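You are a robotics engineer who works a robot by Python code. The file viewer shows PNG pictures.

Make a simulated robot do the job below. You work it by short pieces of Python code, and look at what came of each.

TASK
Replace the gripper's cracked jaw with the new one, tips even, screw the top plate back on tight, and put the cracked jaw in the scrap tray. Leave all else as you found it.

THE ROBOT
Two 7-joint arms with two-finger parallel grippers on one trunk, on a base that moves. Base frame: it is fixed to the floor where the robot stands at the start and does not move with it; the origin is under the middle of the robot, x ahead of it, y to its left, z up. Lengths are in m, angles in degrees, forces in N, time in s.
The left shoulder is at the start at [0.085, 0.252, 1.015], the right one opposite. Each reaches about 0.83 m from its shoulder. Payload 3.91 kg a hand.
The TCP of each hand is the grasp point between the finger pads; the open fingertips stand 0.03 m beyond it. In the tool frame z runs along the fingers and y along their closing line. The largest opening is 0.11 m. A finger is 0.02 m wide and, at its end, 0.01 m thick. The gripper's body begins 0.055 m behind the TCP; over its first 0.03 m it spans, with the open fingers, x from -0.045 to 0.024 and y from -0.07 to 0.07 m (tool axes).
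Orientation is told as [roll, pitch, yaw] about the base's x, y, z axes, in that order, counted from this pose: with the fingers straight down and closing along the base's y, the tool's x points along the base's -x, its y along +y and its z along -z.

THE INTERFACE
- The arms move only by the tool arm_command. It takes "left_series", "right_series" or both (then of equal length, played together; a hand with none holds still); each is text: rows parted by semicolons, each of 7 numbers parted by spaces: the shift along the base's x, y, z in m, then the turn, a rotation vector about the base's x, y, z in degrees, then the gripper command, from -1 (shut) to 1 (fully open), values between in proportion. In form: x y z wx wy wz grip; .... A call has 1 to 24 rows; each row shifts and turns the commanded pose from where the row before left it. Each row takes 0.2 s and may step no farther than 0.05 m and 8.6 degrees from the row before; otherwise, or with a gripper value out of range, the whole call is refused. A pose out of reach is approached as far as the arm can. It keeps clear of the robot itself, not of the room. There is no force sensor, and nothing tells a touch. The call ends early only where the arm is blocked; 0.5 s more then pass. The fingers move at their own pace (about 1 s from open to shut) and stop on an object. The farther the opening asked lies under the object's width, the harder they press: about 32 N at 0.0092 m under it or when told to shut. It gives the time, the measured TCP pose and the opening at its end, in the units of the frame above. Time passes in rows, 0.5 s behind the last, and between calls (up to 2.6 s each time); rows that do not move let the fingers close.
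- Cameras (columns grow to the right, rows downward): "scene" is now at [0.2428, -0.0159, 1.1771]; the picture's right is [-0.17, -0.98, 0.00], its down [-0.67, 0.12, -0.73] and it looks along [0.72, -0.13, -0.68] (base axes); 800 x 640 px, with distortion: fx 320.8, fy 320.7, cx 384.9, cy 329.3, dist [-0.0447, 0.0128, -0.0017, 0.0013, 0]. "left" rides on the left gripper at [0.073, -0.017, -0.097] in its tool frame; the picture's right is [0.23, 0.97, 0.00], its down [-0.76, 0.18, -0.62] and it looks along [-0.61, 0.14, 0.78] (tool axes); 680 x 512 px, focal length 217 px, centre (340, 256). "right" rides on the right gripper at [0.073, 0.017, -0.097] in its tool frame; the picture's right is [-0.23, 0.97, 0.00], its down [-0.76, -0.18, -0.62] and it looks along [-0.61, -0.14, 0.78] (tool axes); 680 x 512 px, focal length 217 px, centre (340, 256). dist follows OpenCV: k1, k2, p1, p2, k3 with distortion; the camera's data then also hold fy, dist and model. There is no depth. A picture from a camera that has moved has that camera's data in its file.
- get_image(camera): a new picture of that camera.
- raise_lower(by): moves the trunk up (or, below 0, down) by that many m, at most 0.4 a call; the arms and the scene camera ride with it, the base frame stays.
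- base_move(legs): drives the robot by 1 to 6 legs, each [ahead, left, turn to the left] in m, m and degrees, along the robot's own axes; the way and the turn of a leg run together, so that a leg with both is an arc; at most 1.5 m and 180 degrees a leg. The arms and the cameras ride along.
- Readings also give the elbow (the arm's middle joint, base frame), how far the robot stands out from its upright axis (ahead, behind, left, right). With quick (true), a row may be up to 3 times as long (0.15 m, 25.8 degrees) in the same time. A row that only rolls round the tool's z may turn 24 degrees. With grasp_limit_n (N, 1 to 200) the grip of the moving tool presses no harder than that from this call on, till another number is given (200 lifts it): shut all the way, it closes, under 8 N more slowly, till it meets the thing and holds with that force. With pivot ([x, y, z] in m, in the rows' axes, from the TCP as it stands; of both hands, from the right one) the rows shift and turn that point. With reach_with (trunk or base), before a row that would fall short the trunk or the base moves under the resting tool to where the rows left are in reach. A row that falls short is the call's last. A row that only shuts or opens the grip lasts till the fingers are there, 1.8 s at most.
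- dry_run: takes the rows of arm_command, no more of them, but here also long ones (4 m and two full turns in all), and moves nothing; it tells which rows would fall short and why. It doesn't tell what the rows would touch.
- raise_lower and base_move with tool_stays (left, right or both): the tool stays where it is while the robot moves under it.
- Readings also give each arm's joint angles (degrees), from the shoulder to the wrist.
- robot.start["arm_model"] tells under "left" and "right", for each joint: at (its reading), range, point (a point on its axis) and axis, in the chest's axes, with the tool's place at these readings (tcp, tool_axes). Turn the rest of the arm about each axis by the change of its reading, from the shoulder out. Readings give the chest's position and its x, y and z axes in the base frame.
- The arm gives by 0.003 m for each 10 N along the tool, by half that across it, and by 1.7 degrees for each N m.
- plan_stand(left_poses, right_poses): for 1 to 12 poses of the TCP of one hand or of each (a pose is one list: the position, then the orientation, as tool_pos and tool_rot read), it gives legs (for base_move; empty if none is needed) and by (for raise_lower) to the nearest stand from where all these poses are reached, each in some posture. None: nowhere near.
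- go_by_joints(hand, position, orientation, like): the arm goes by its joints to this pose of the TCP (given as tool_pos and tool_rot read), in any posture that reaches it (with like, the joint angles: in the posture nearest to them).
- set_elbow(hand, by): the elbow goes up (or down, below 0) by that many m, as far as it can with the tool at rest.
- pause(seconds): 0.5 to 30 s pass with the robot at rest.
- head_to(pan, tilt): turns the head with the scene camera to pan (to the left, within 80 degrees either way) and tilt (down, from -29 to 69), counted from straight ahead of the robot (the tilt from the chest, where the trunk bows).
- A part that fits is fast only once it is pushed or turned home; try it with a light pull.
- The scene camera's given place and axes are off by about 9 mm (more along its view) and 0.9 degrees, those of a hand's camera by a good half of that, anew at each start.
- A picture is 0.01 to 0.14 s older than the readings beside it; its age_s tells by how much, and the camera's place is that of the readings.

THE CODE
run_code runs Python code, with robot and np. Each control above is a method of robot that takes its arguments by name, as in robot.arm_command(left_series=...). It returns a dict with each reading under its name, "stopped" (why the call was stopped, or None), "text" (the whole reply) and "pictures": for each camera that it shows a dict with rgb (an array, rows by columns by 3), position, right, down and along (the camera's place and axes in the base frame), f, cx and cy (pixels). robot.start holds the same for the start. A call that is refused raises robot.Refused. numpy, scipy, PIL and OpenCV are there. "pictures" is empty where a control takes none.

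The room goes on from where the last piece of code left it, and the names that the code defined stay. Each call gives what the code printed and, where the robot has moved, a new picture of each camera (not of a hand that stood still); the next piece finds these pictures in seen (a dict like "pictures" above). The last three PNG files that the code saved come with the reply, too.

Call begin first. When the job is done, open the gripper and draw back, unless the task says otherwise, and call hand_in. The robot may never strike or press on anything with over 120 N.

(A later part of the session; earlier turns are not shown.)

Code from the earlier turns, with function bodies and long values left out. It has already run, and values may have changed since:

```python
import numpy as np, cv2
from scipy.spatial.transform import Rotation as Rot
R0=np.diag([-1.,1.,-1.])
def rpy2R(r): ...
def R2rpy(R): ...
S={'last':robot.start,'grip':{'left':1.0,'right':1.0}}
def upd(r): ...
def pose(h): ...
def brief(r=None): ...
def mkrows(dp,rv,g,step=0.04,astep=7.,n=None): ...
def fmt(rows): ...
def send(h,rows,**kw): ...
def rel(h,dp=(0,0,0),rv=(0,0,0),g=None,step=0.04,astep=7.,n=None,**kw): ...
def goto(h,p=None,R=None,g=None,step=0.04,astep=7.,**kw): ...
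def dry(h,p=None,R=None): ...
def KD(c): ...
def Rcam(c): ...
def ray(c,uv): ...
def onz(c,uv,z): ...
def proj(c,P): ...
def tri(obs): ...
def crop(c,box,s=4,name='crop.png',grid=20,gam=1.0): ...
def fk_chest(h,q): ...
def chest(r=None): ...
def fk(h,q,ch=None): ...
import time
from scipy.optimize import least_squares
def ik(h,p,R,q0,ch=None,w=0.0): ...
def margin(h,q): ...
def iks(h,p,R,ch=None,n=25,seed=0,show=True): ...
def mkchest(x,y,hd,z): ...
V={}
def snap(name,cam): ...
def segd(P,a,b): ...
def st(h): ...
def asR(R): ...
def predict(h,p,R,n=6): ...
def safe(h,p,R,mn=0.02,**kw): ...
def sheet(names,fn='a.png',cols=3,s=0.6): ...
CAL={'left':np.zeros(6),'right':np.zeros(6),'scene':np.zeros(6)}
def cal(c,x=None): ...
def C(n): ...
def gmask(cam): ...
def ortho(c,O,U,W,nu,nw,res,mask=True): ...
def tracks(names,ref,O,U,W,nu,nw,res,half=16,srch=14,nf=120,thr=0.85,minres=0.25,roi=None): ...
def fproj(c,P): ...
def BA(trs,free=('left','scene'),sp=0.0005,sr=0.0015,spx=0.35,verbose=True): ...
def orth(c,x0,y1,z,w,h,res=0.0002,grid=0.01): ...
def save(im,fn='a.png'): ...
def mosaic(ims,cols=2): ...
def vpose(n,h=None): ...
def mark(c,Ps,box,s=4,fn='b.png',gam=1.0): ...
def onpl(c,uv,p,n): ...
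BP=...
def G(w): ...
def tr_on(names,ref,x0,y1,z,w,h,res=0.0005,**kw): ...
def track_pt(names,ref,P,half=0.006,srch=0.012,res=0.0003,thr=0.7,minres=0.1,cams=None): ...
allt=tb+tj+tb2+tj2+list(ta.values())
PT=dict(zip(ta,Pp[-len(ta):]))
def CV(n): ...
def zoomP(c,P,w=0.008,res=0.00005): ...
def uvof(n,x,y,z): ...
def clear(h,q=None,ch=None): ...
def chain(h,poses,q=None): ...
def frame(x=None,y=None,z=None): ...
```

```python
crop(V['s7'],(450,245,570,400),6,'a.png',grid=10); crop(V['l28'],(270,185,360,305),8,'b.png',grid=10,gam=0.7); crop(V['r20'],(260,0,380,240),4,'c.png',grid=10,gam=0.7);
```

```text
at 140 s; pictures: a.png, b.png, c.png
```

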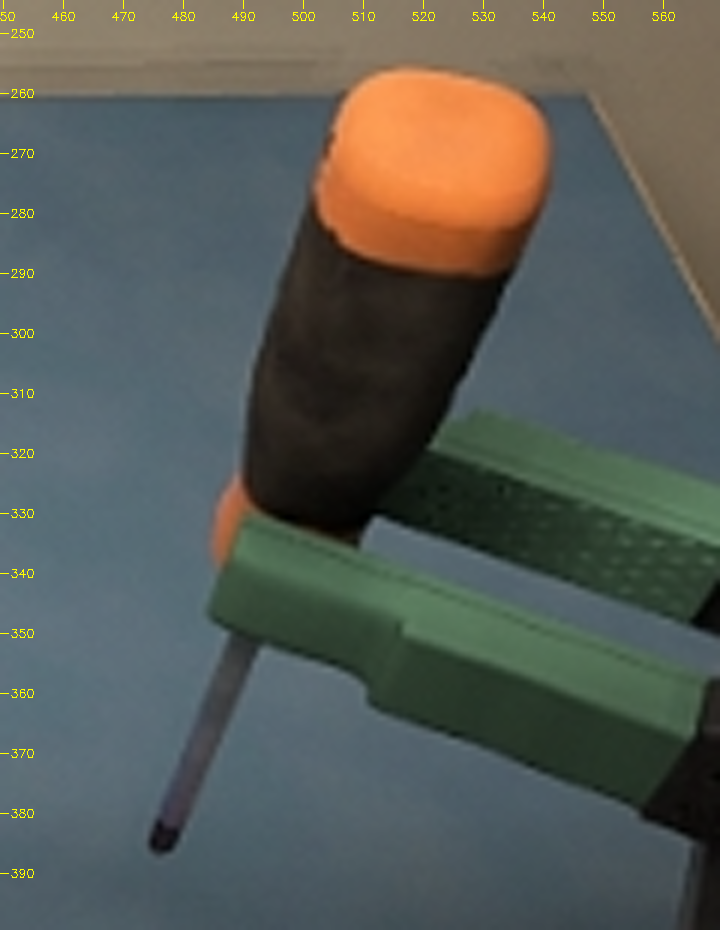

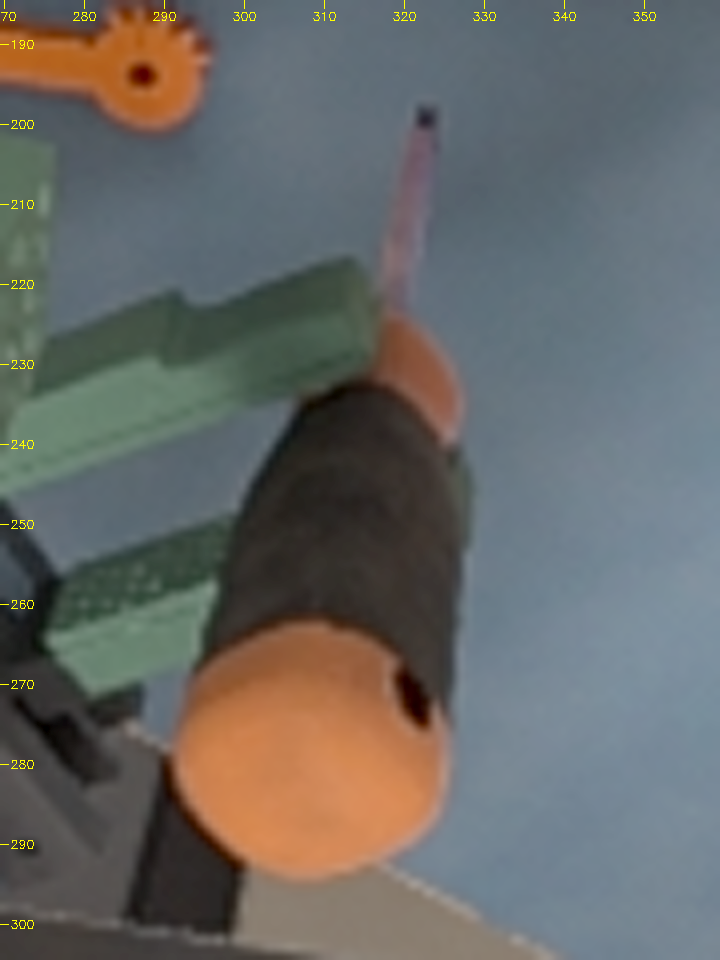

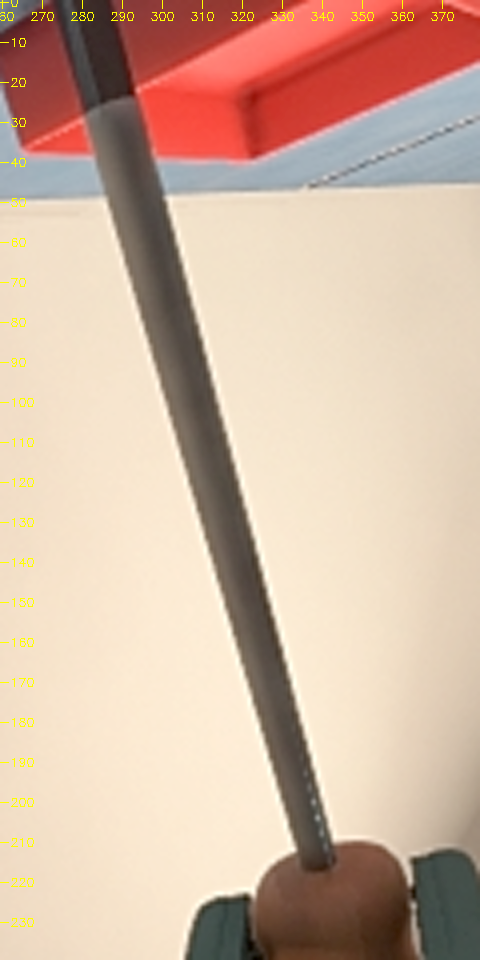

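```python
def fitline(obs,h,ax):
    # line in tool frame of hand h, parametrised along axis ax; obs: (view,[uv..])
    oth=[i for i in range(3) if i!=ax]
    def pts(x):
        a=np.zeros(3);d=np.zeros(3); a[oth]=x[:2]; d[oth]=x[2:]; d[ax]=1; return a,d
    def f(x):
        a,d=pts(x); res=[]
        for n,uvs in obs:
            p,R=vpose(n,h); A=p+R@a; D=R@d
            for uv in uvs:
                o,r=ray(C(n),uv); nn=np.cross(r,D); res.append((A-o)@nn/np.linalg.norm(nn)*1000)
        return res
    s=least_squares(f,np.zeros(4)); a,d=pts(s.x); return a,d,np.round(s.fun,2)
def along(n,uv,h,a,d):
    p,R=vpose(n,h); o,r=ray(C(n),uv); t=np.linalg.lstsq(np.c_[R@d,-r],o-p-R@a,rcond=None)[0]; return t[0]
a,d,e=fitline([('r20',[(286.2,25),(338.5,215)]),('s7',[(476.3,384.5),(521.5,272)]),('l28',[(322.6,199),(308.3,280)])],'right',0)
print(a,d,e, along('s7',(476,386.5),'right',a,d),along('s7',(522,268),'right',a,d),along('r20',(286.2,25),'right',a,d),along('r20',(338.5,215),'right',a,d))
SDr=(a,d)
p,R=pose('right'); print(p+R@(a-0.06*d),R@d)
```

```text
[ 0.         -0.00051663  0.02259853] [ 1.         -0.01184637  0.00617869] [ 0.21  0.25 -0.5  -0.24  0.57  0.25] 0.1197964208546067 -0.07789542924611882 0.10096598696963645 0.015462949619743337
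[ 0.65618738 -0.3587152   1.03202282] [ 0.01256097 -0.0016236  -1.00000905]
at 140 s; pictures: none, as the robot has not moved
```

```python
def fine(h,p,R=None,tol=0.0006,it=3,step=0.01):
    for i in range(it):
        p0,Rc=pose(h); dR=0 if R is None else np.degrees(np.linalg.norm(Rot.from_matrix(asR(R)@Rc.T).as_rotvec()))
        if np.linalg.norm(p0-p)<tol and dR<0.25: break
        goto(h,p,R,step=step)
def sd_target(back):
    p,R=pose('right'); a,d=SDr
    return p+R@(a-back*d), frame(z=R@d,y=R[:,2])
pt,Rt=sd_target(0.057); print(pt,R2rpy(Rt))
safe('left',pt+[0,0,0.07],Rt,g=G(0.065)); st('left'); snap('l29','left')
pt,Rt=sd_target(0.057); goto('left',pt+[0,0,0.01],Rt,step=0.015); st('left')
pt,Rt=sd_target(0.057); fine('left',pt,Rt); st('left'); st('right'); print(sd_target(0.057)[0])
snap('l30','left'); snap('s9','scene')
crop(V['s9'],(430,200,600,400),5,'a.png',grid=10,gam=0.7);crop(V['l30'],(270,150,420,320),5,'b.png',grid=10,gam=0.7);
```

```text
[ 0.65622507 -0.35872007  1.02902279] [  0.15621715  -0.7086182  -19.79760574]
left [0.6565, -0.358, 1.0976] [0.5, -0.6, -19.7] 0.065 q [150.6, -6.1, -90.6, 75.5, 119.2, -93.7, 54.3] elb [0.5439, -0.0726, 1.2527] {'up': 0.159, 'fore': 0.156, 'wr': 0.196, 'body': 0.152, 'fing': 0.118, 'cam': 0.21, 'tab': 0.383}
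left [0.6571, -0.3586, 1.0403] [0.3, -0.5, -19.9] 0.065 q [145.4, -5.3, -93.4, 81.3, 114.6, -88.3, 57.3] elb [0.5593, -0.0658, 1.2261] {'up': 0.13, 'fore': 0.121, 'wr': 0.161, 'body': 0.116, 'fing': 0.116, 'cam': 0.177, 'tab': 0.325}
left [0.6571, -0.3573, 1.0287] [0.3, -0.6, -20.0] 0.065 q [144.8, -5.2, -94.7, 82.4, 114.3, -86.7, 57.6] elb [0.5636, -0.0659, 1.225] {'up': 0.127, 'fore': 0.114, 'wr': 0.156, 'body': 0.112, 'fing': 0.116, 'cam': 0.172, 'tab': 0.314}
right [0.6489, -0.3797, 0.9721] [-9.6, -89.9, 79.8] 0.0261 q [61.4, 70.9, -52.2, 138.8, 44.5, 0.0, 19.9] elb [0.4547, -0.8385, 0.9856] {'up': 0.402, 'fore': 0.304, 'wr': 0.25, 'body': 0.221, 'fing': 0.143, 'cam': 0.251, 'tab': 0.084}
[ 0.65630406 -0.35861724  1.02906158]
at 145 s; pictures: scene, left, a.png, b.png
```

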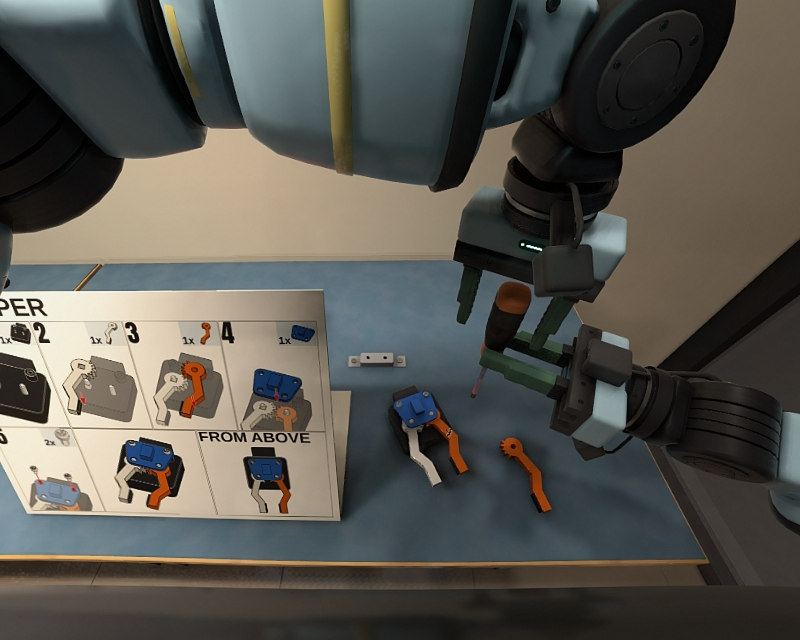

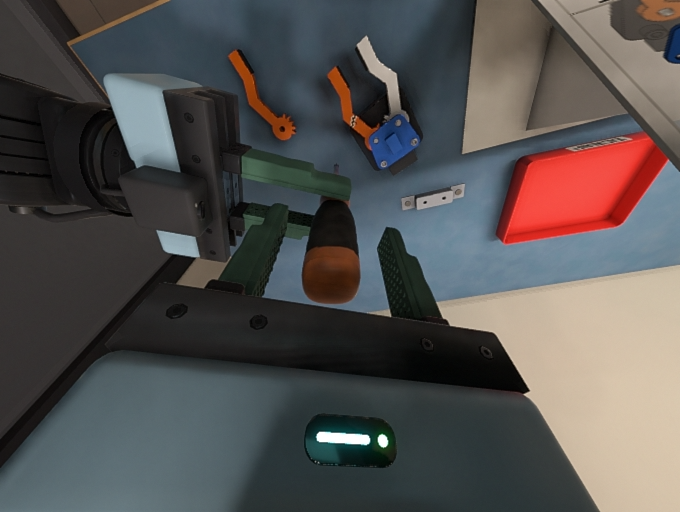

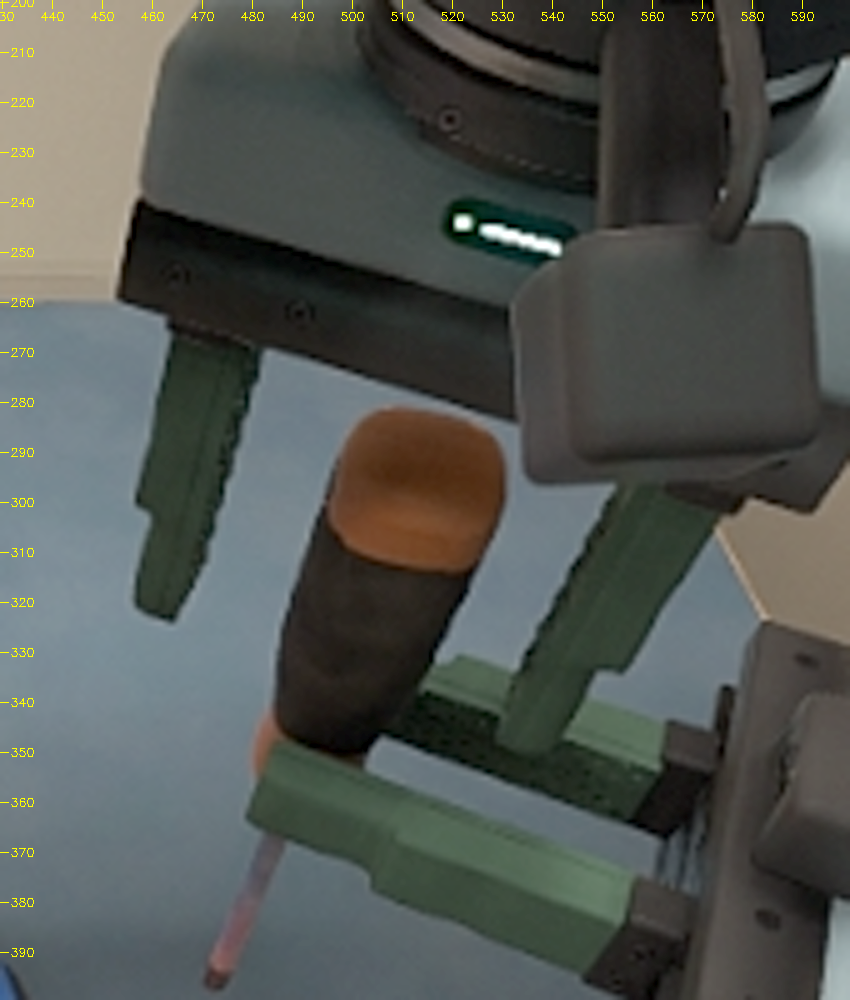

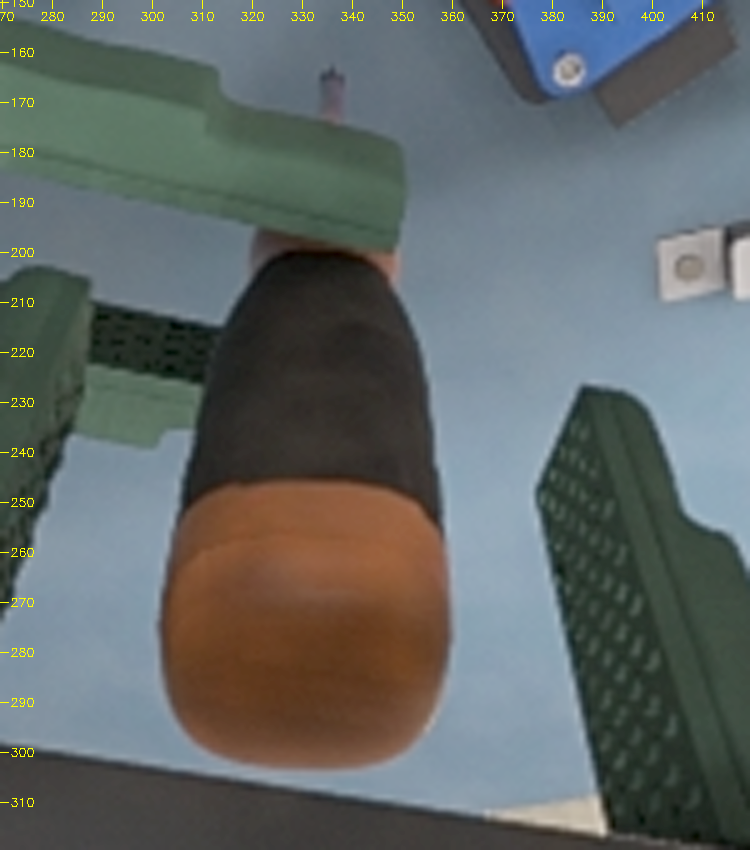

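```python
rel('left',g=-1,n=1,grasp_limit_n=200); rel('left',n=2); st('left'); snap('l31','left')
assert 0.025<S['last']['left_opening']<0.036
rel('right',g=G(0.06),n=4); st('right'); snap('l32','left'); snap('r21','right')
p,R=pose('right'); rel('right',-R[:,2]*0.05,step=0.015); st('right'); snap('r22','right'); snap('l33','left'); snap('s10','scene')
save(mosaic([crop(V[n],(280,140,400,320),4,'t.png',gam=0.7) for n in ['l31','l32','l33']],3))
```

```text
left [0.6564, -0.3591, 1.028] [0.3, -0.6, -20.0] 0.0289 q [144.8, -5.2, -94.6, 82.3, 114.3, -86.7, 57.6] elb [0.5602, -0.0659, 1.2221] {'up': 0.127, 'fore': 0.115, 'wr': 0.156, 'body': 0.112, 'fing': 0.116, 'cam': 0.172, 'tab': 0.315}
right [0.649, -0.3793, 0.972] [-7.7, -89.6, 77.9] 0.0602 q [61.6, 70.8, -52.4, 138.8, 44.5, -0.1, 20.0] elb [0.4567, -0.8415, 0.9892] {'up': 0.402, 'fore': 0.304, 'wr': 0.249, 'body': 0.22, 'fing': 0.143, 'cam': 0.251, 'tab': 0.084}
right [0.6333, -0.4282, 0.9713] [-3.5, -89.8, 73.6] 0.0602 q [60.0, 83.9, -55.4, 140.4, 43.7, 12.4, 22.2] elb [0.4209, -0.8655, 1.0482] {'up': 0.402, 'fore': 0.351, 'wr': 0.296, 'body': 0.268, 'fing': 0.19, 'cam': 0.296, 'tab': 0.083}
at 148 s; pictures: scene, right, left, t.png, a.png
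```

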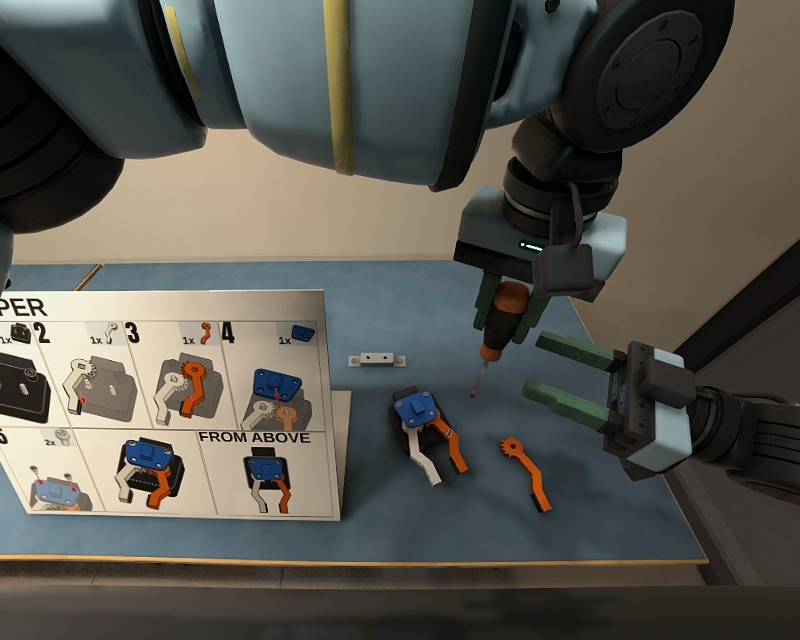

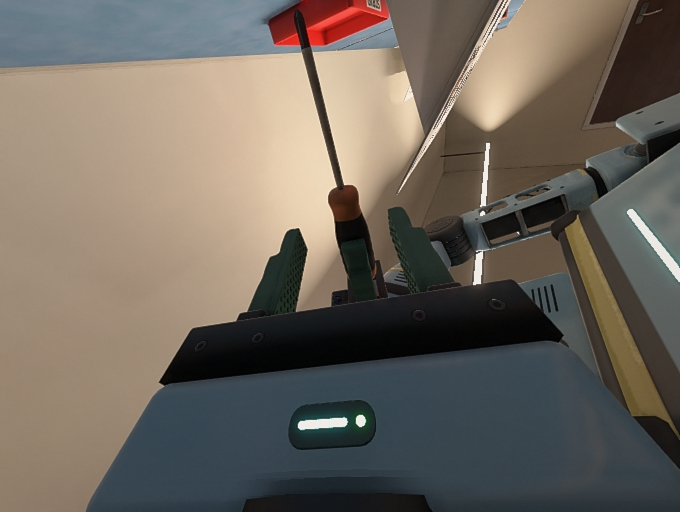

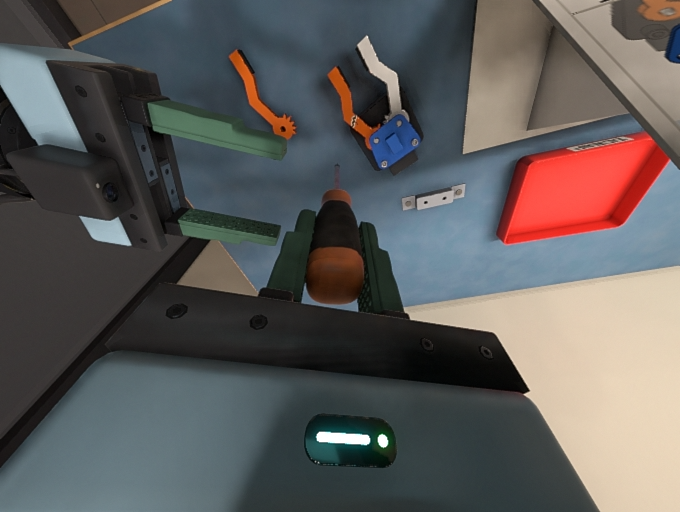

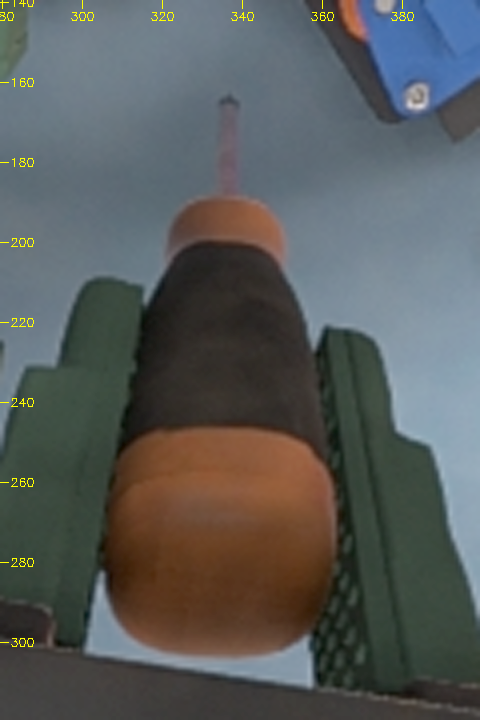

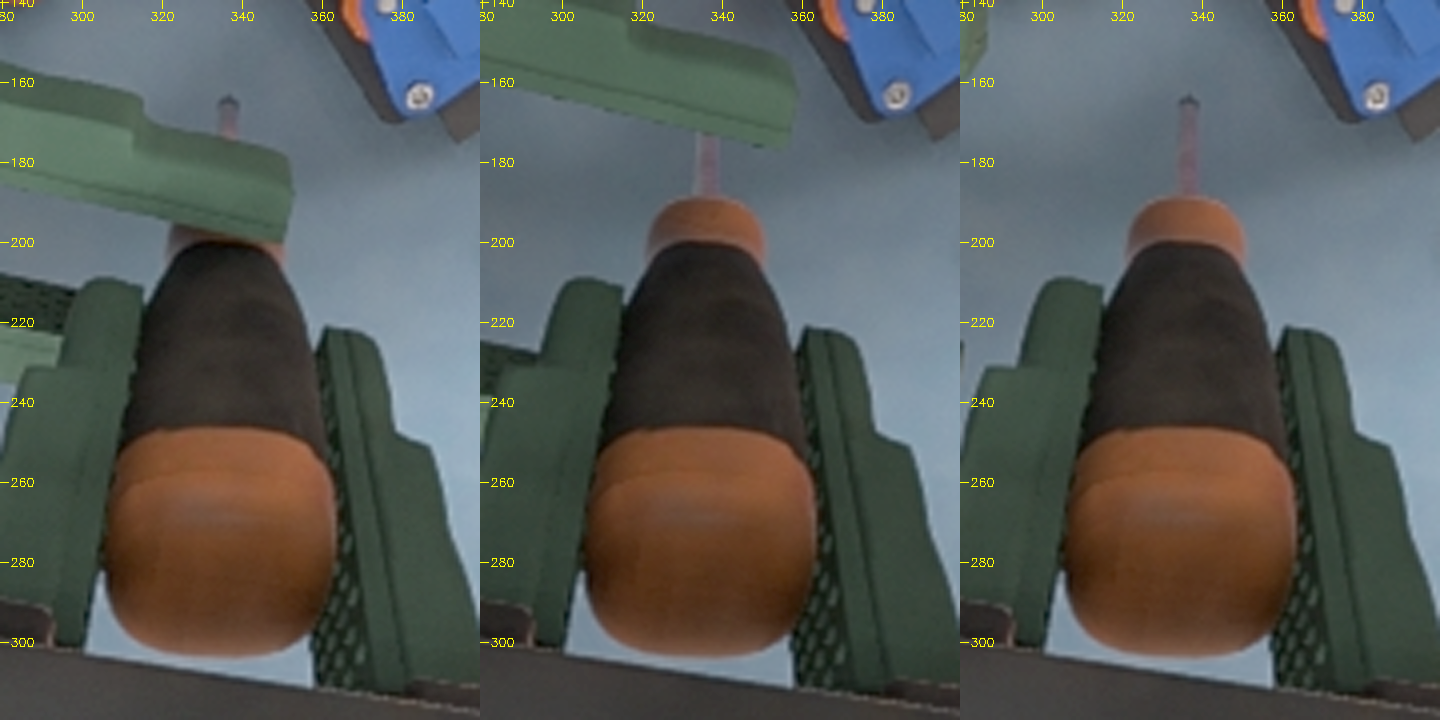

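```python
HO=dict(left=pose('left'),right=vpose('r21'))
def mount(cam,names):
    T=[];Rs=[]
    for n in names:
        p,R=vpose(n); c=C(n); T.append(R.T@(c['position']-p)); Rs.append(R.T@Rcam(c))
    T=np.array(T); print(cam,T.mean(0).round(4),T.std(0).round(4)); return T.mean(0),Rot.from_matrix(Rs).mean().as_matrix()
MT={'right':mount('right',['r%d'%i for i in range(3,19)]),'left':mount('left',['l%d'%i for i in range(14,34)])}
def vcam(h,p,R):
    t,M=MT[h]; Rc=R@M; return dict(position=p+R@t,right=Rc[:,0],down=Rc[:,1],along=Rc[:,2],f=216.9,cx=340.,cy=256.,cam=h)
def boxpts(lo,hi,n=(3,7,4)): return np.array(np.meshgrid(*[np.linspace(a,b,k) for a,b,k in zip(lo,hi,n)])).reshape(3,-1).T
def handpts(w,h='right'):
    s=1 if h=='right' else -1
    return np.vstack([boxpts([-0.035,-0.072,-0.115],[0.026,0.072,-0.055]),boxpts([-0.01,w/2,-0.055],[0.01,w/2+0.016,0.031],(2,2,6)),boxpts([-0.01,-w/2-0.016,-0.055],[0.01,-w/2,0.031],(2,2,6)),
        boxpts([0.055,s*0.017-0.022,-0.135],[0.105,s*0.017+0.022,-0.085],(3,3,3)),boxpts([-0.062,-0.02,-0.125],[-0.03,0.02,-0.07],(2,2,3)),boxpts([-0.05,-0.05,-0.24],[0.05,0.05,-0.115],(3,3,4))])
def drvclear(X,T):
    r=np.linalg.norm(X[:,:2]-T[:2],axis=1); z=X[:,2]-T[2]; m=1
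    for rad,z0,z1 in [(0.004,0,0.1),(0.017,0.095,0.2),(0.033,0.14,0.26),(0.078,0.225,0.3),(0.115,0.25,0.5)]:
        m=min(m,np.hypot(np.maximum(r-rad,0),np.maximum(np.maximum(z0-z,z-z1),0)).min())
    return m
ACEN=np.array([0.645,-0.289])
def worldclear(X):
    r=np.linalg.norm(X[:,:2]-ACEN,axis=1)
    a=np.hypot(np.maximum(r-0.11,0),np.maximum(X[:,2]-0.833,0)).min()
    from scipy.spatial import cKDTree
    return min(a,X[:,2].min()-0.80,BT.query(X)[0].min())
from scipy.spatial import cKDTree
BT=cKDTree(BP); GM={h:cv2.erode(gmask(h),np.ones((25,25),np.uint8)) for h in('left','right')}
def obs_search(Ts,azs,els=(25,32),w=0.11,top=6,mn=0.022):
    Ts=np.array(Ts); T0=Ts.mean(0); H=handpts(w); out=[]
    for az in azs:
      for el in els:
        for D in (0.09,0.105,0.12,0.135,0.15,0.17,0.2):
          cp=T0+D*np.array([-np.cos(np.radians(el))*np.cos(np.radians(az)),-np.cos(np.radians(el))*np.sin(np.radians(az)),np.sin(np.radians(el))])
          for dy in range(-45,50,10):
            for pit in range(-80,-25,8):
              for rl in (0,):
                R=rpy2R([rl,pit,az+dy]); p=cp-R@MT['right'][0]; c=vcam('right',p,R)
                Q=np.vstack([Ts+[0,0,-0.008],Ts+[0,0,0.03]]); 
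                if ((Q-cp)@c['along']).min()<0.02: continue
                uv=fproj(c,Q)
                if uv.min()<15 or uv[:,0].max()>660 or uv[:,1].max()>300 or GM['right'][uv[:,1].astype(int),uv[:,0].astype(int)].min()==0: continue
                X=p+H@R.T; m=min(min(drvclear(X,T) for T in Ts),worldclear(X))
                if m<mn: continue
                lat=np.array([-np.sin(np.radians(az)),np.cos(np.radians(az)),0])
                u0=fproj(c,T0)[0]; mag=np.sqrt(abs(np.cross(fproj(c,T0+lat*1e-3)[0]-u0,fproj(c,T0+[0,0,1e-3])[0]-u0)))
                out.append((mag,az,el,D,dy,pit,m,p,u0))
    out.sort(key=lambda o:-o[0]); res=[]
    for o in out:
        q,e=ik('right',o[7],[0,o[5],o[1]+o[4]],S['last']['right_joint angles'],w=0.02)
        if e<1 and margin('right',q).min()>4 and min(clear('right',q).values())>0.015:
            print('px/mm %.2f az %d el %d D %.3f yaw %d pit %d clr %.3f'%(o[0],o[1],o[2],o[3],o[1]+o[4],o[5],o[6]),o[7].round(3),o[8].round(0),q.round(0)); res.append((o[7],[0,o[5],o[1]+o[4]]))
            if len(res)>=top: break
    return res
t=time.time(); oS=obs_search([PT['scrR'],PT['scrL']],(95,105)); print(time.time()-t)
oH=obs_search([PT['h1'],PT['h2']],(75,90,110)); print(time.time()-t)
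```

```text
right [ 0.0783  0.0148 -0.1014] [0.0008 0.001  0.0008]
left [ 0.0788 -0.0146 -0.0984] [0.0009 0.001  0.0009]
px/mm 1.43 az 95 el 25 D 0.200 yaw 100 pit -64 clr 0.024 [ 0.672 -0.332  0.932] [320.  98.] [ 77.  49. -50. 118. 108. -55. -44.]
px/mm 1.43 az 105 el 25 D 0.200 yaw 110 pit -64 clr 0.024 [ 0.681 -0.33   0.932] [320.  98.] [ 88.  48. -61. 109. 123. -59. -59.]
px/mm 1.25 az 95 el 25 D 0.200 yaw 100 pit -56 clr 0.023 [ 0.672 -0.33   0.914] [329. 139.] [ 83.  49. -57. 118. 103. -56. -39.]
px/mm 1.25 az 105 el 25 D 0.200 yaw 110 pit -56 clr 0.023 [ 0.681 -0.328  0.914] [329. 139.] [ 83.  44. -54. 110. 109. -67. -50.]
1.2365853786468506
px/mm 1.70 az 110 el 25 D 0.200 yaw 115 pit -72 clr 0.024 [ 0.776 -0.263  0.92 ] [308.  48.] [ 118.   29. -107.   74.   -8.   59.   80.]
px/mm 1.43 az 90 el 25 D 0.200 yaw 95 pit -64 clr 0.022 [ 0.755 -0.263  0.902] [320.  98.] [ 130.   35. -122.   97.    1.   25.   82.]
px/mm 1.43 az 110 el 25 D 0.200 yaw 115 pit -64 clr 0.028 [ 0.773 -0.258  0.902] [320.  98.] [ 123.   27. -113.   75.  -10.   56.   82.]
px/mm 1.25 az 90 el 25 D 0.200 yaw 95 pit -56 clr 0.025 [ 0.755 -0.26   0.885] [329. 139.] [ 87.  34. -60.  97.  97. -55. -41.]
px/mm 1.25 az 110 el 25 D 0.200 yaw 115 pit -56 clr 0.026 [ 0.772 -0.256  0.885] [329. 139.] [ 127.   24. -120.   76.  -11.   52.   84.]
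3.2595276832580566
at 148 s; pictures: none, as the robot has not moved
```

```python
def obs_search2(Ts,azr,elr=(22,40),w=0.11,top=5,mn=0.02,N=60000,seed=0,Dr=(0.07,0.18)):
    rng=np.random.default_rng(seed); Ts=np.array(Ts); T0=Ts.mean(0); H=handpts(w); out=[]; t,M=MT['right']
    az=np.radians(rng.uniform(*azr,N)); el=np.radians(rng.uniform(*elr,N)); D=rng.uniform(*Dr,N)
    eul=np.c_[rng.uniform(-100,100,N),rng.uniform(-90,0,N),np.degrees(az)+rng.uniform(-70,70,N)]
    Rs=Rot.from_euler('zyz',eul,degrees=True).as_matrix()@R0
    cp=T0+D[:,None]*np.c_[-np.cos(el)*np.cos(az),-np.cos(el)*np.sin(az),np.sin(el)]
    Rc=Rs@M; Q=np.vstack([Ts+[0,0,-0.01],Ts+[0,0,0.03]])
    Xc=np.einsum('nqi,nij->nqj',Q[None]-cp[:,None],Rc); uv=Xc[...,:2]/Xc[...,2:]*216.9+[340,256]
    ok=(Xc[...,2].min(1)>0.02)&(uv.min((1,2))>20)&(uv[...,0].max(1)<655)&(uv[...,1].max(1)<300)
    idx=np.where(ok)[0]; idx=idx[GM['right'][uv[idx,:,1].astype(int),uv[idx,:,0].astype(int)].min(1)>0]
    X0=np.einsum('ni,nij->nj',T0-cp,Rc); cs_=X0[:,2]/np.linalg.norm(X0,axis=1); mag=216.9/(D*1000)/np.abs(cs_)**1.5
    res=[]
    for i in idx[np.argsort(-mag[idx])]:
        R=Rs[i]; p=cp[i]-R@t; X=p+H@R.T
        m=min(drvclear(X,T) for T in Ts)
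        if m<mn: continue
        m=min(m,worldclear(X))
        if m<mn: continue
        q,e=ik('right',p,R,S['last']['right_joint angles'],w=0.02)
        if e<1 and margin('right',q).min()>6 and min(clear('right',q).values())>0.015:
            print('px/mm %.2f az %d el %d D %.3f clr %.3f'%(mag[i],np.degrees(az[i]),np.degrees(el[i]),D[i],m),p.round(3),eul[i].round(0),uv[i,0].round(0),q.round(0)); res.append((p,R))
            if len(res)>=top: break
    return res
t=time.time(); oS=obs_search2([PT['scrR'],PT['scrL']],(95,110),elr=(28,40)); print(time.time()-t)
oH=obs_search2([PT['h1'],PT['h2']],(55,90),elr=(25,40)); print(time.time()-t)
cs_,dv_,_=BA(allt,free=(),sp=0.003,sr=0.005)
for n in ['l0','l1','l2','l6','l7','l8','l11','l12','l13','r4','r5','r6','r7','r8','r9','r10','r11']:
    c=cal(V[n],CAL[V[n]['cam']]+dv_[n]); p,R=vpose(n); t_,M=MT[V[n]['cam']]
    print(n,((C(n)['position']-c['position'])*1000).round(1),((p+R@t_-c['position'])*1000).round(1),np.degrees(dv_[n][3:]).round(2))
```

```text
px/mm 2.56 az 109 el 36 D 0.174 clr 0.025 [ 0.607 -0.331  0.934] [ 91. -87. 105.] [605.  28.] [ 85.  59. -77. 123. -23.  34.  -5.]
3.7806365489959717
8.151783466339111
median px 0.092 90% 0.23
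view rms mm [0.64 0.59 0.64] deg [0.05 0.06 0.05]
l0 [-0.3  0.3 -1.3] [ 0.6 -0.7  0.7] [-0.11 -0.01 -0.04]
l1 [-0.  -0.   0.6] [-0.6  0.7  0.8] [ 0.03 -0.05  0.01]
l2 [ 0.2 -0.9  0.7] [0.1 1.  1.3] [ 0.03 -0.01 -0.07]
l6 [-0.2  0.1 -0.1] [-0.8 -0.   1. ] [-0.03 -0.1  -0.01]
l7 [-0.4  0.4  0.3] [-0.  -0.5  1. ] [ 0.08 -0.1  -0.08]
l8 [-0.1  0.8 -0.1] [0.3 1.  0.4] [-0.02  0.13  0.05]
l11 [ 0.7  1.5 -0.6] [1.7 0.2 0.7] [ 0.04 -0.11  0.08]
l12 [ 0.3 -0.6 -1. ] [0.9 0.6 1.7] [-0.03  0.14  0.06]
l13 [ 0.1 -0.   0.4] [0.7 1.6 0.4] [ 0.11  0.02 -0.14]
r4 [-0.3 -0.4  0.3] [-0.1 -1.1 -0.2] [ 0.06 -0.02  0.  ]
r5 [0.5 0.2 0.3] [-1.6  0.5 -0.8] [0.05 0.02 0.04]
r6 [ 0.3  0.6 -1. ] [0.5 0.  0.1] [-0.06 -0.03 -0.01]
r7 [0.4 0.  0.1] [-0.6 -0.1  0.3] [0.1  0.03 0.05]
r8 [ 0.6 -1.  -0.6] [ 0.5 -0.3 -0.5] [-0.    0.06 -0.02]
r9 [-1.4  0.2  1.3] [-0.8  0.6 -0.4] [ 0.03 -0.05  0.05]
r10 [ 0.8 -0.1  0.3] [ 0.1 -0.9  0.9] [-0.03  0.02  0.02]
r11 [-0.1  0.2 -0.8] [1.5 1.1 0.5] [-0.02  0.06 -0.07]
at 148 s; pictures: none, as the robot has not moved
```

```python
t=time.time()
for w in (0.0,0.11):
    print('screws',w); oS=obs_search2([PT['scrR'],PT['scrL']],(95,112),elr=(24,40),w=w,N=500000,Dr=(0.11,0.19),top=4); print(time.time()-t)
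print('holder'); oH=obs_search2([PT['h1'],PT['h2']],(60,100),elr=(22,40),w=0.11,N=300000,Dr=(0.11,0.2),top=4); print(time.time()-t)
```

```text
screws 0.0
px/mm 3.16 az 111 el 39 D 0.160 clr 0.027 [ 0.748 -0.27   0.932] [-71. -88. 110.] [30. 46.] [ 74.  25. -40.  84. 126. -69.  -3.]
px/mm 2.98 az 109 el 39 D 0.156 clr 0.022 [ 0.763 -0.278  0.907] [-78. -82. 101.] [94. 61.] [ 73.  30. -43.  88. 121. -59.   9.]
px/mm 2.90 az 110 el 35 D 0.164 clr 0.024 [ 0.77  -0.289  0.908] [-82. -87. 100.] [85. 67.] [ 70.  28. -39.  86. 125. -61.   8.]
px/mm 2.85 az 101 el 29 D 0.145 clr 0.021 [ 0.731 -0.282  0.918] [-58. -87. 106.] [126.  50.] [ 69.  29. -40.  91. 125. -63. -15.]
8.89978814125061
screws 0.11
px/mm 2.67 az 95 el 37 D 0.176 clr 0.022 [ 0.756 -0.315  0.927] [-77. -87.  90.] [91. 83.] [ 67.  39. -41. 101. 124. -45.   9.]
px/mm 2.57 az 107 el 24 D 0.189 clr 0.022 [ 0.594 -0.401  0.889] [ 28. -48. 151.] [98. 22.] [112.  50. -93. 113. -50.  78.  64.]
px/mm 2.55 az 103 el 39 D 0.186 clr 0.023 [ 0.771 -0.312  0.927] [-88. -89.  93.] [ 69. 111.] [ 67.  34. -37.  94. 125. -52.  17.]
px/mm 2.50 az 111 el 35 D 0.183 clr 0.022 [ 0.765 -0.295  0.929] [-72. -84. 107.] [112.  38.] [ 76.  30. -42.  84. 127. -67.  -1.]
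21.80193591117859
holder
px/mm 2.55 az 69 el 37 D 0.180 clr 0.020 [ 0.817 -0.285  0.898] [-75. -85.  64.] [120.  66.] [ 75.  39. -59. 102.  78. -11.  54.]
px/mm 2.54 az 95 el 22 D 0.198 clr 0.024 [ 0.861 -0.302  0.863] [  5. -50.  47.] [595.  60.] [ 94.  35. -71.  98.  49. -49.  21.]
px/mm 2.39 az 76 el 36 D 0.190 clr 0.027 [ 0.825 -0.288  0.901] [-77. -85.  70.] [122.  62.] [ 69.  34. -47.  96. 102. -25.  26.]
px/mm 2.29 az 91 el 22 D 0.199 clr 0.020 [ 0.83  -0.29   0.898] [ 40. -69.  36.] [628. 141.] [ 82.  35. -65. 112.  11. -51.  14.]
36.87721371650696
at 148 s; pictures: none, as the robot has not moved
```

```python
def zyz(e): return Rot.from_euler('zyz',e,degrees=True).as_matrix()@R0
def pathclear(p1,R1,T,w,n=10,start=None):
    p0,Rc=start or pose('right'); rv=Rot.from_matrix(asR(R1)@Rc.T).as_rotvec(); H=handpts(w); m=[]
    for t in np.linspace(0,1,n+1):
        X=p0+(np.array(p1)-p0)*t+H@(Rot.from_rotvec(rv*t).as_matrix()@Rc).T; m.append((drvclear(X,np.array(T)),worldclear(X)))
    return np.round(np.min(m,0),3)
safe('left',[0.6745,-0.297,1.03],[0,0,-20]); st('left')
T=PT['scrR']+[0,0,0.033]
OBS=(np.array([0.733,-0.286,0.918]),zyz([-58,-87,106]))
OBSb=(OBS[0]+[0.012,-0.11,0.02],OBS[1])
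rel('right',g=-0.95,n=4)
print(pathclear(*OBSb,T,0.0),pathclear(*OBS,T,0.0,start=OBSb),dry('right',*OBSb))
chain('right',[OBSb,OBS])
```

```text
left [0.6756, -0.2966, 1.0305] [0.0, 0.4, -20.1] 0.0289 q [144.3, 3.7, -95.8, 86.4, 114.2, -87.9, 52.7] elb [0.5588, -0.0137, 1.2214] {'up': 0.121, 'fore': 0.107, 'wr': 0.108, 'body': 0.067, 'fing': 0.07, 'cam': 0.116, 'tab': 0.316}
[0.056 0.066] [0.028 0.023] every row is in reach
[ 0.745 -0.396  0.938] [109.  55. -98.  92.  -1.  60. 130.] err 0.0 clr 0.083 elb [ 0.57 -0.77  1.04]
[ 0.733 -0.286  0.918] [106.  42. -97.  91.  -0.  47. 129.] err 0.0 clr 0.07 elb [ 0.61 -0.71  1.02]
at 151 s; pictures: scene, right, left
```

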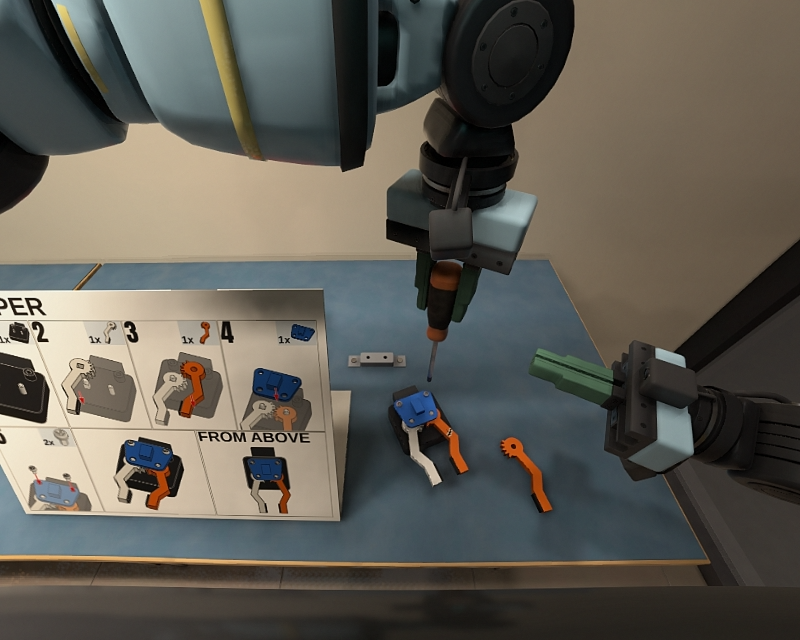

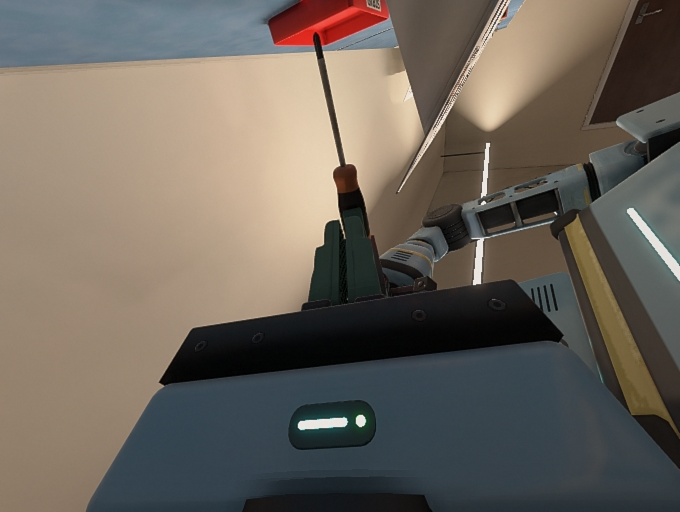

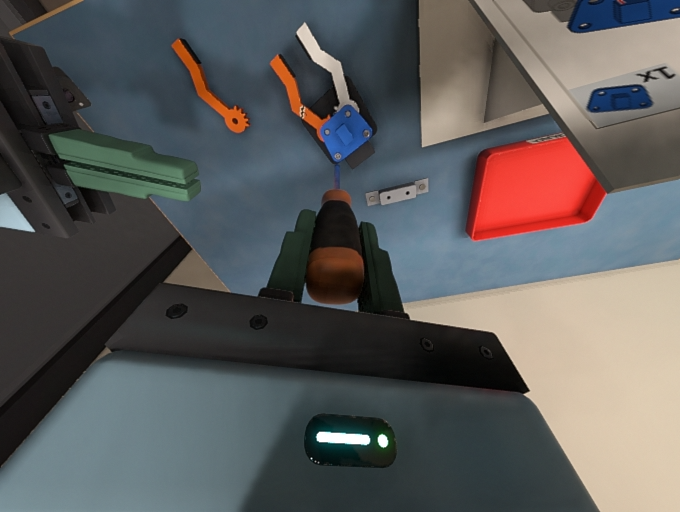

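```python
snap('l34','left'); snap('r23','right'); snap('s11','scene')
ok=safe('right',*OBSb); st('right'); snap('r24','right')
if ok: safe('right',*OBS,step=0.025); st('right'); snap('r25','right')
```

```text
right [0.746, -0.3967, 0.9377] [86.3, -31.9, 17.8] 0.0023 q [106.9, 55.1, -94.7, 91.4, -3.0, 60.0, 131.9] elb [0.5716, -0.7675, 1.037] {'up': 0.4, 'fore': 0.368, 'wr': 0.311, 'body': 0.291, 'fing': 0.208, 'cam': 0.318, 'tab': 0.09}
right [0.7335, -0.286, 0.9172] [86.8, -32.0, 17.8] 0.0023 q [103.8, 41.9, -93.7, 90.8, -3.2, 47.6, 130.7] elb [0.6116, -0.7079, 1.0123] {'up': 0.394, 'fore': 0.271, 'wr': 0.218, 'body': 0.19, 'fing': 0.111, 'cam': 0.216, 'tab': 0.068}
at 155 s; pictures: scene, right
```

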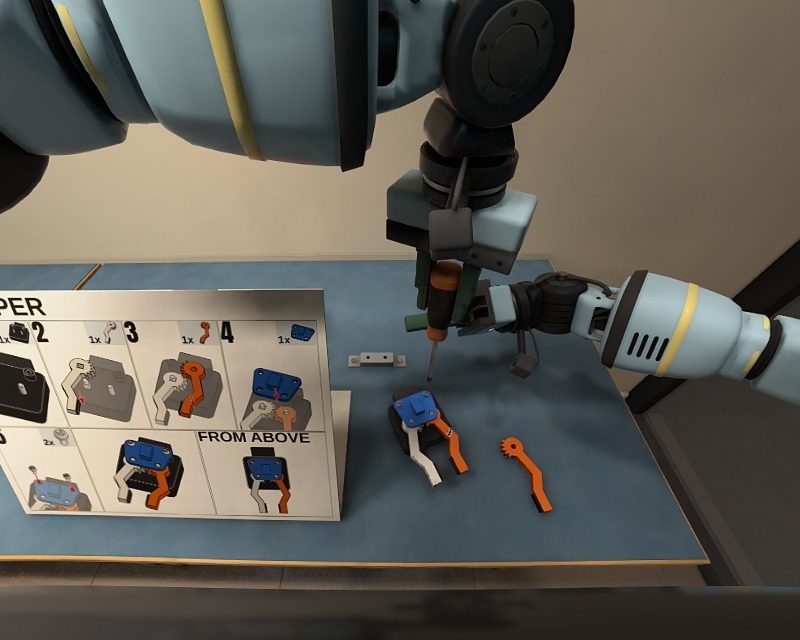

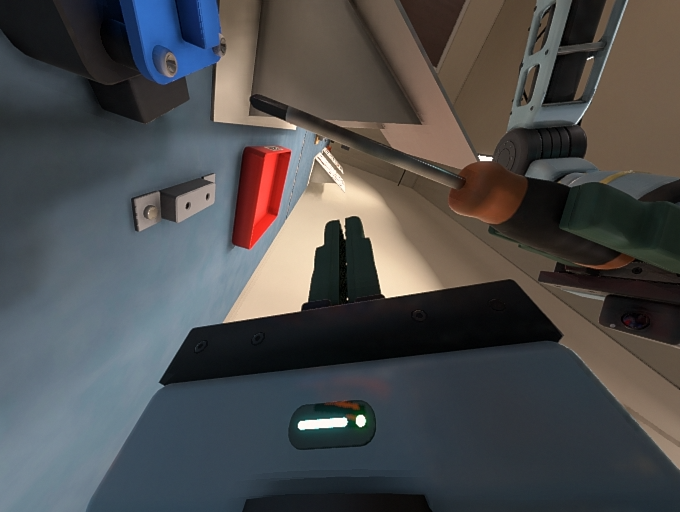

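```python
def side(c,T,w=0.012,zlo=-0.008,zhi=0.03,res=0.00005,gam=0.7,ticks=True):
    T=np.array(T,float); d=T-c['position']; d[2]=0; d/=np.linalg.norm(d); U=np.array([d[1],-d[0],0])
    im=ortho(c,T-U*w+[0,0,zhi],U,[0,0,-1],int(round(2*w/res))+1,int(round((zhi-zlo)/res))+1,res,mask=False)[0]
    im=(255*(im/255.)**gam).astype(np.uint8)
    if ticks:
        for k in range(int(-w*1000),int(w*1000)+1):
            X=int(round((k/1000+w)/res)); cv2.line(im,(X,im.shape[0]-1),(X,im.shape[0]-(12 if k%5==0 else 5)),(255,255,0),1)
            if k%5==0: cv2.putText(im,str(k),(X-6,im.shape[0]-15),0,0.4,(255,255,0),1)
        for k in range(int(np.ceil(zlo*1000)),int(zhi*1000)+1):
            Y=int(round((zhi-k/1000)/res)); cv2.line(im,(0,Y),(12 if k%5==0 else 5,Y),(255,255,0),1)
            if k%5==0: cv2.putText(im,str(k),(14,Y+4),0,0.4,(255,255,0),1)
        cv2.drawMarker(im,(int(round(w/res)),int(round(zhi/res))),(255,0,255),cv2.MARKER_CROSS,7,1)
    return im
snap('l35','left'); snap('s12','scene')
save(mosaic([side(C(n),PT['scrR'],zhi=0.052,res=0.00007) for n in ['r25','r24','s12']]+[side(C('r25'),PT['scrL'],zhi=0.052,res=0.00007)],4))
print(C('r25')['position'])
crop(V['l33'],(325,152,350,180),24,'b.png',grid=5,gam=0.7);
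```

```text
[ 0.69177003 -0.40357738  0.89348635]
at 155 s; pictures: a.png, b.png
```

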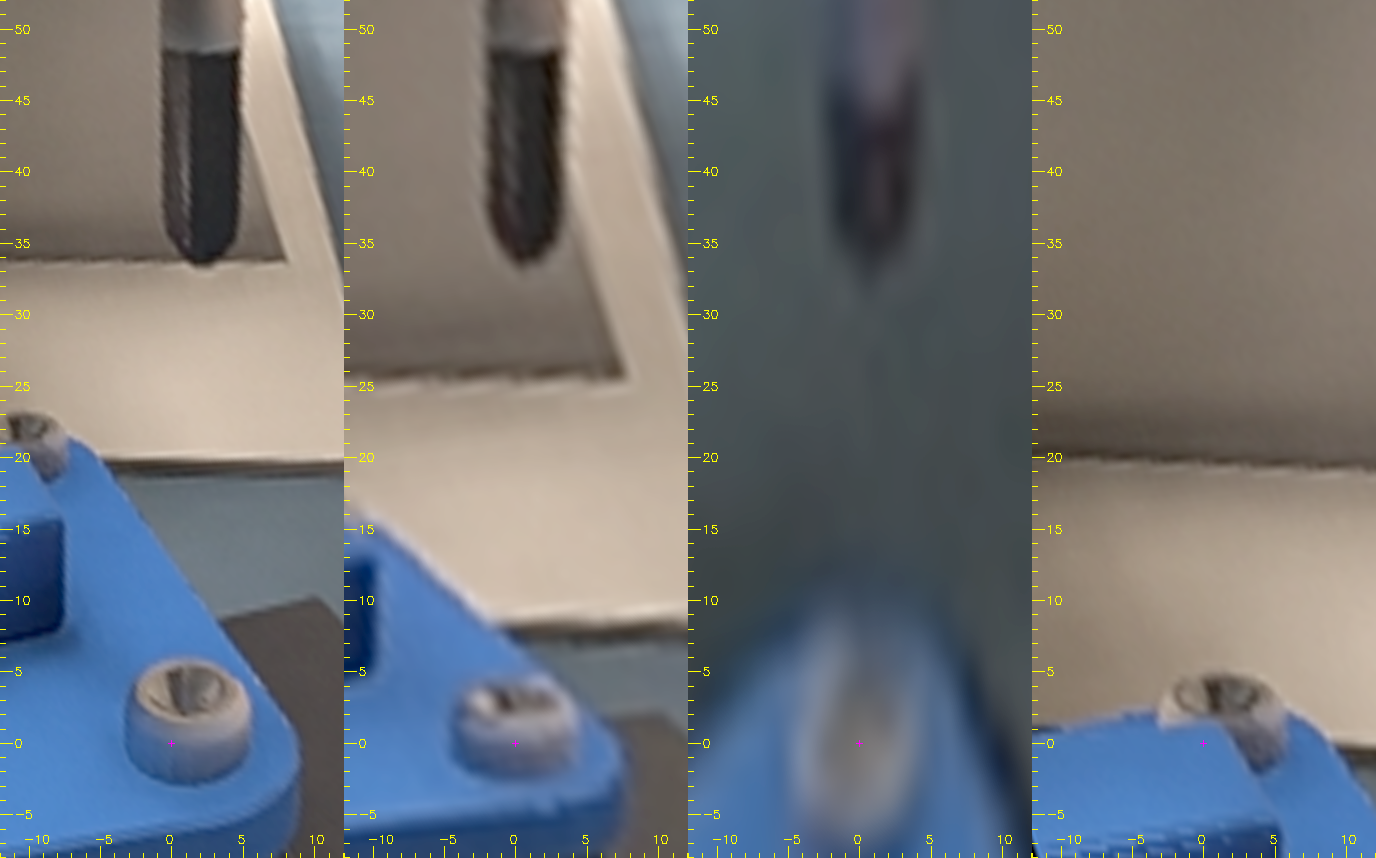

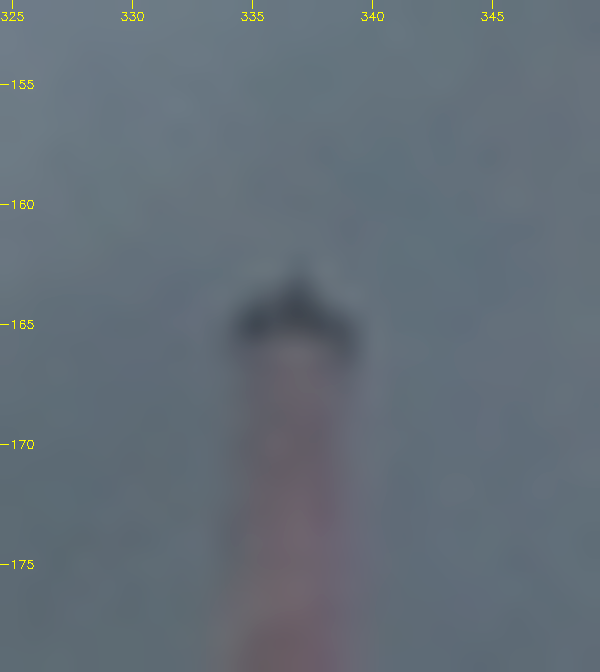

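```python
def sideuv(c,T,u,z):
    T=np.array(T,float); d=T-c['position']; d[2]=0; d/=np.linalg.norm(d); U=np.array([d[1],-d[0],0]); return fproj(c,T+U*u/1000+[0,0,z/1000])[0]
obR=[(C('r25'),sideuv(C('r25'),PT['scrR'],1.4,3.45)),(C('r24'),sideuv(C('r24'),PT['scrR'],0.1,2.9))]+[(CV(n),fproj(CV(n),PT['scrR']+[dx,dy,0])[0]) for n,dx,dy in [('r12',0,0.0003),('r8',0.0003,0.0003),('r9',0.0002,0.0006),('r13',-0.0021,0.0006)]]
print(tri(obR)); print(tri(obR[2:]))
rel('left',[0,0,-0.02],step=0.01); 
yaws=[]
def spin(deg,dz=0,n=None,**kw): return rel('left',[0,0,dz],[0,0,deg],astep=8,n=n,**kw)
spin(90)
for i in range(4):
    st('left'); snap('rs%d'%i,'right'); snap('ls%d'%i,'left'); snap('ss%d'%i,'scene')
    if i<3: spin(-90)
save(mosaic([side(C('rs%d'%i),PT['scrR'],zhi=0.034,res=0.00007) for i in range(4)],4))
```

```text
(array([ 0.67455858, -0.29721722,  0.82409218]), [array([-2.7, -5.6]), array([-0.4, -0.3]), array([ 0.2, -0.2]), array([-0.2,  1.1]), array([-0.5,  0.8]), array([-0.3,  0.4])])
(array([ 0.6741777 , -0.2971862 ,  0.82318597]), [array([ 0.3, -0.8]), array([-0.1,  0.2]), array([0. , 0.1]), array([-0.5,  0. ])])
left [0.675, -0.2983, 1.0105] [0.1, 0.2, 69.9] 0.0289 q [152.2, 2.0, -108.1, 88.3, 123.5, -76.6, 138.6] elb [0.5441, -0.0247, 1.253] {'up': 0.158, 'fore': 0.108, 'wr': 0.096, 'body': 0.06, 'fing': 0.081, 'cam': 0.178, 'tab': 0.297}
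left [0.6752, -0.2973, 1.0104] [0.0, 0.0, -20.3] 0.0289 q [142.7, 4.0, -96.9, 88.4, 112.4, -85.7, 53.5] elb [0.5654, -0.0108, 1.2112] {'up': 0.114, 'fore': 0.094, 'wr': 0.097, 'body': 0.057, 'fing': 0.07, 'cam': 0.107, 'tab': 0.298}
left [0.6751, -0.2975, 1.0105] [-0.2, 0.0, -110.2] 0.0289 q [135.0, 4.3, -88.7, 88.4, 104.8, -92.8, -34.0] elb [0.5736, -0.0083, 1.1755] {'up': 0.078, 'fore': 0.073, 'wr': 0.096, 'body': 0.074, 'fing': 0.08, 'cam': 0.061, 'tab': 0.297}
left [0.675, -0.2963, 1.0098] [-0.1, 0.0, 160.1] 0.0289 q [129.4, 4.0, -82.7, 88.6, 99.1, -98.2, -122.5] elb [0.5789, -0.0081, 1.1519] {'up': 0.051, 'fore': 0.046, 'wr': 0.095, 'body': 0.045, 'fing': 0.068, 'cam': 0.151, 'tab': 0.296}
at 167 s; pictures: scene, left, a.png
```

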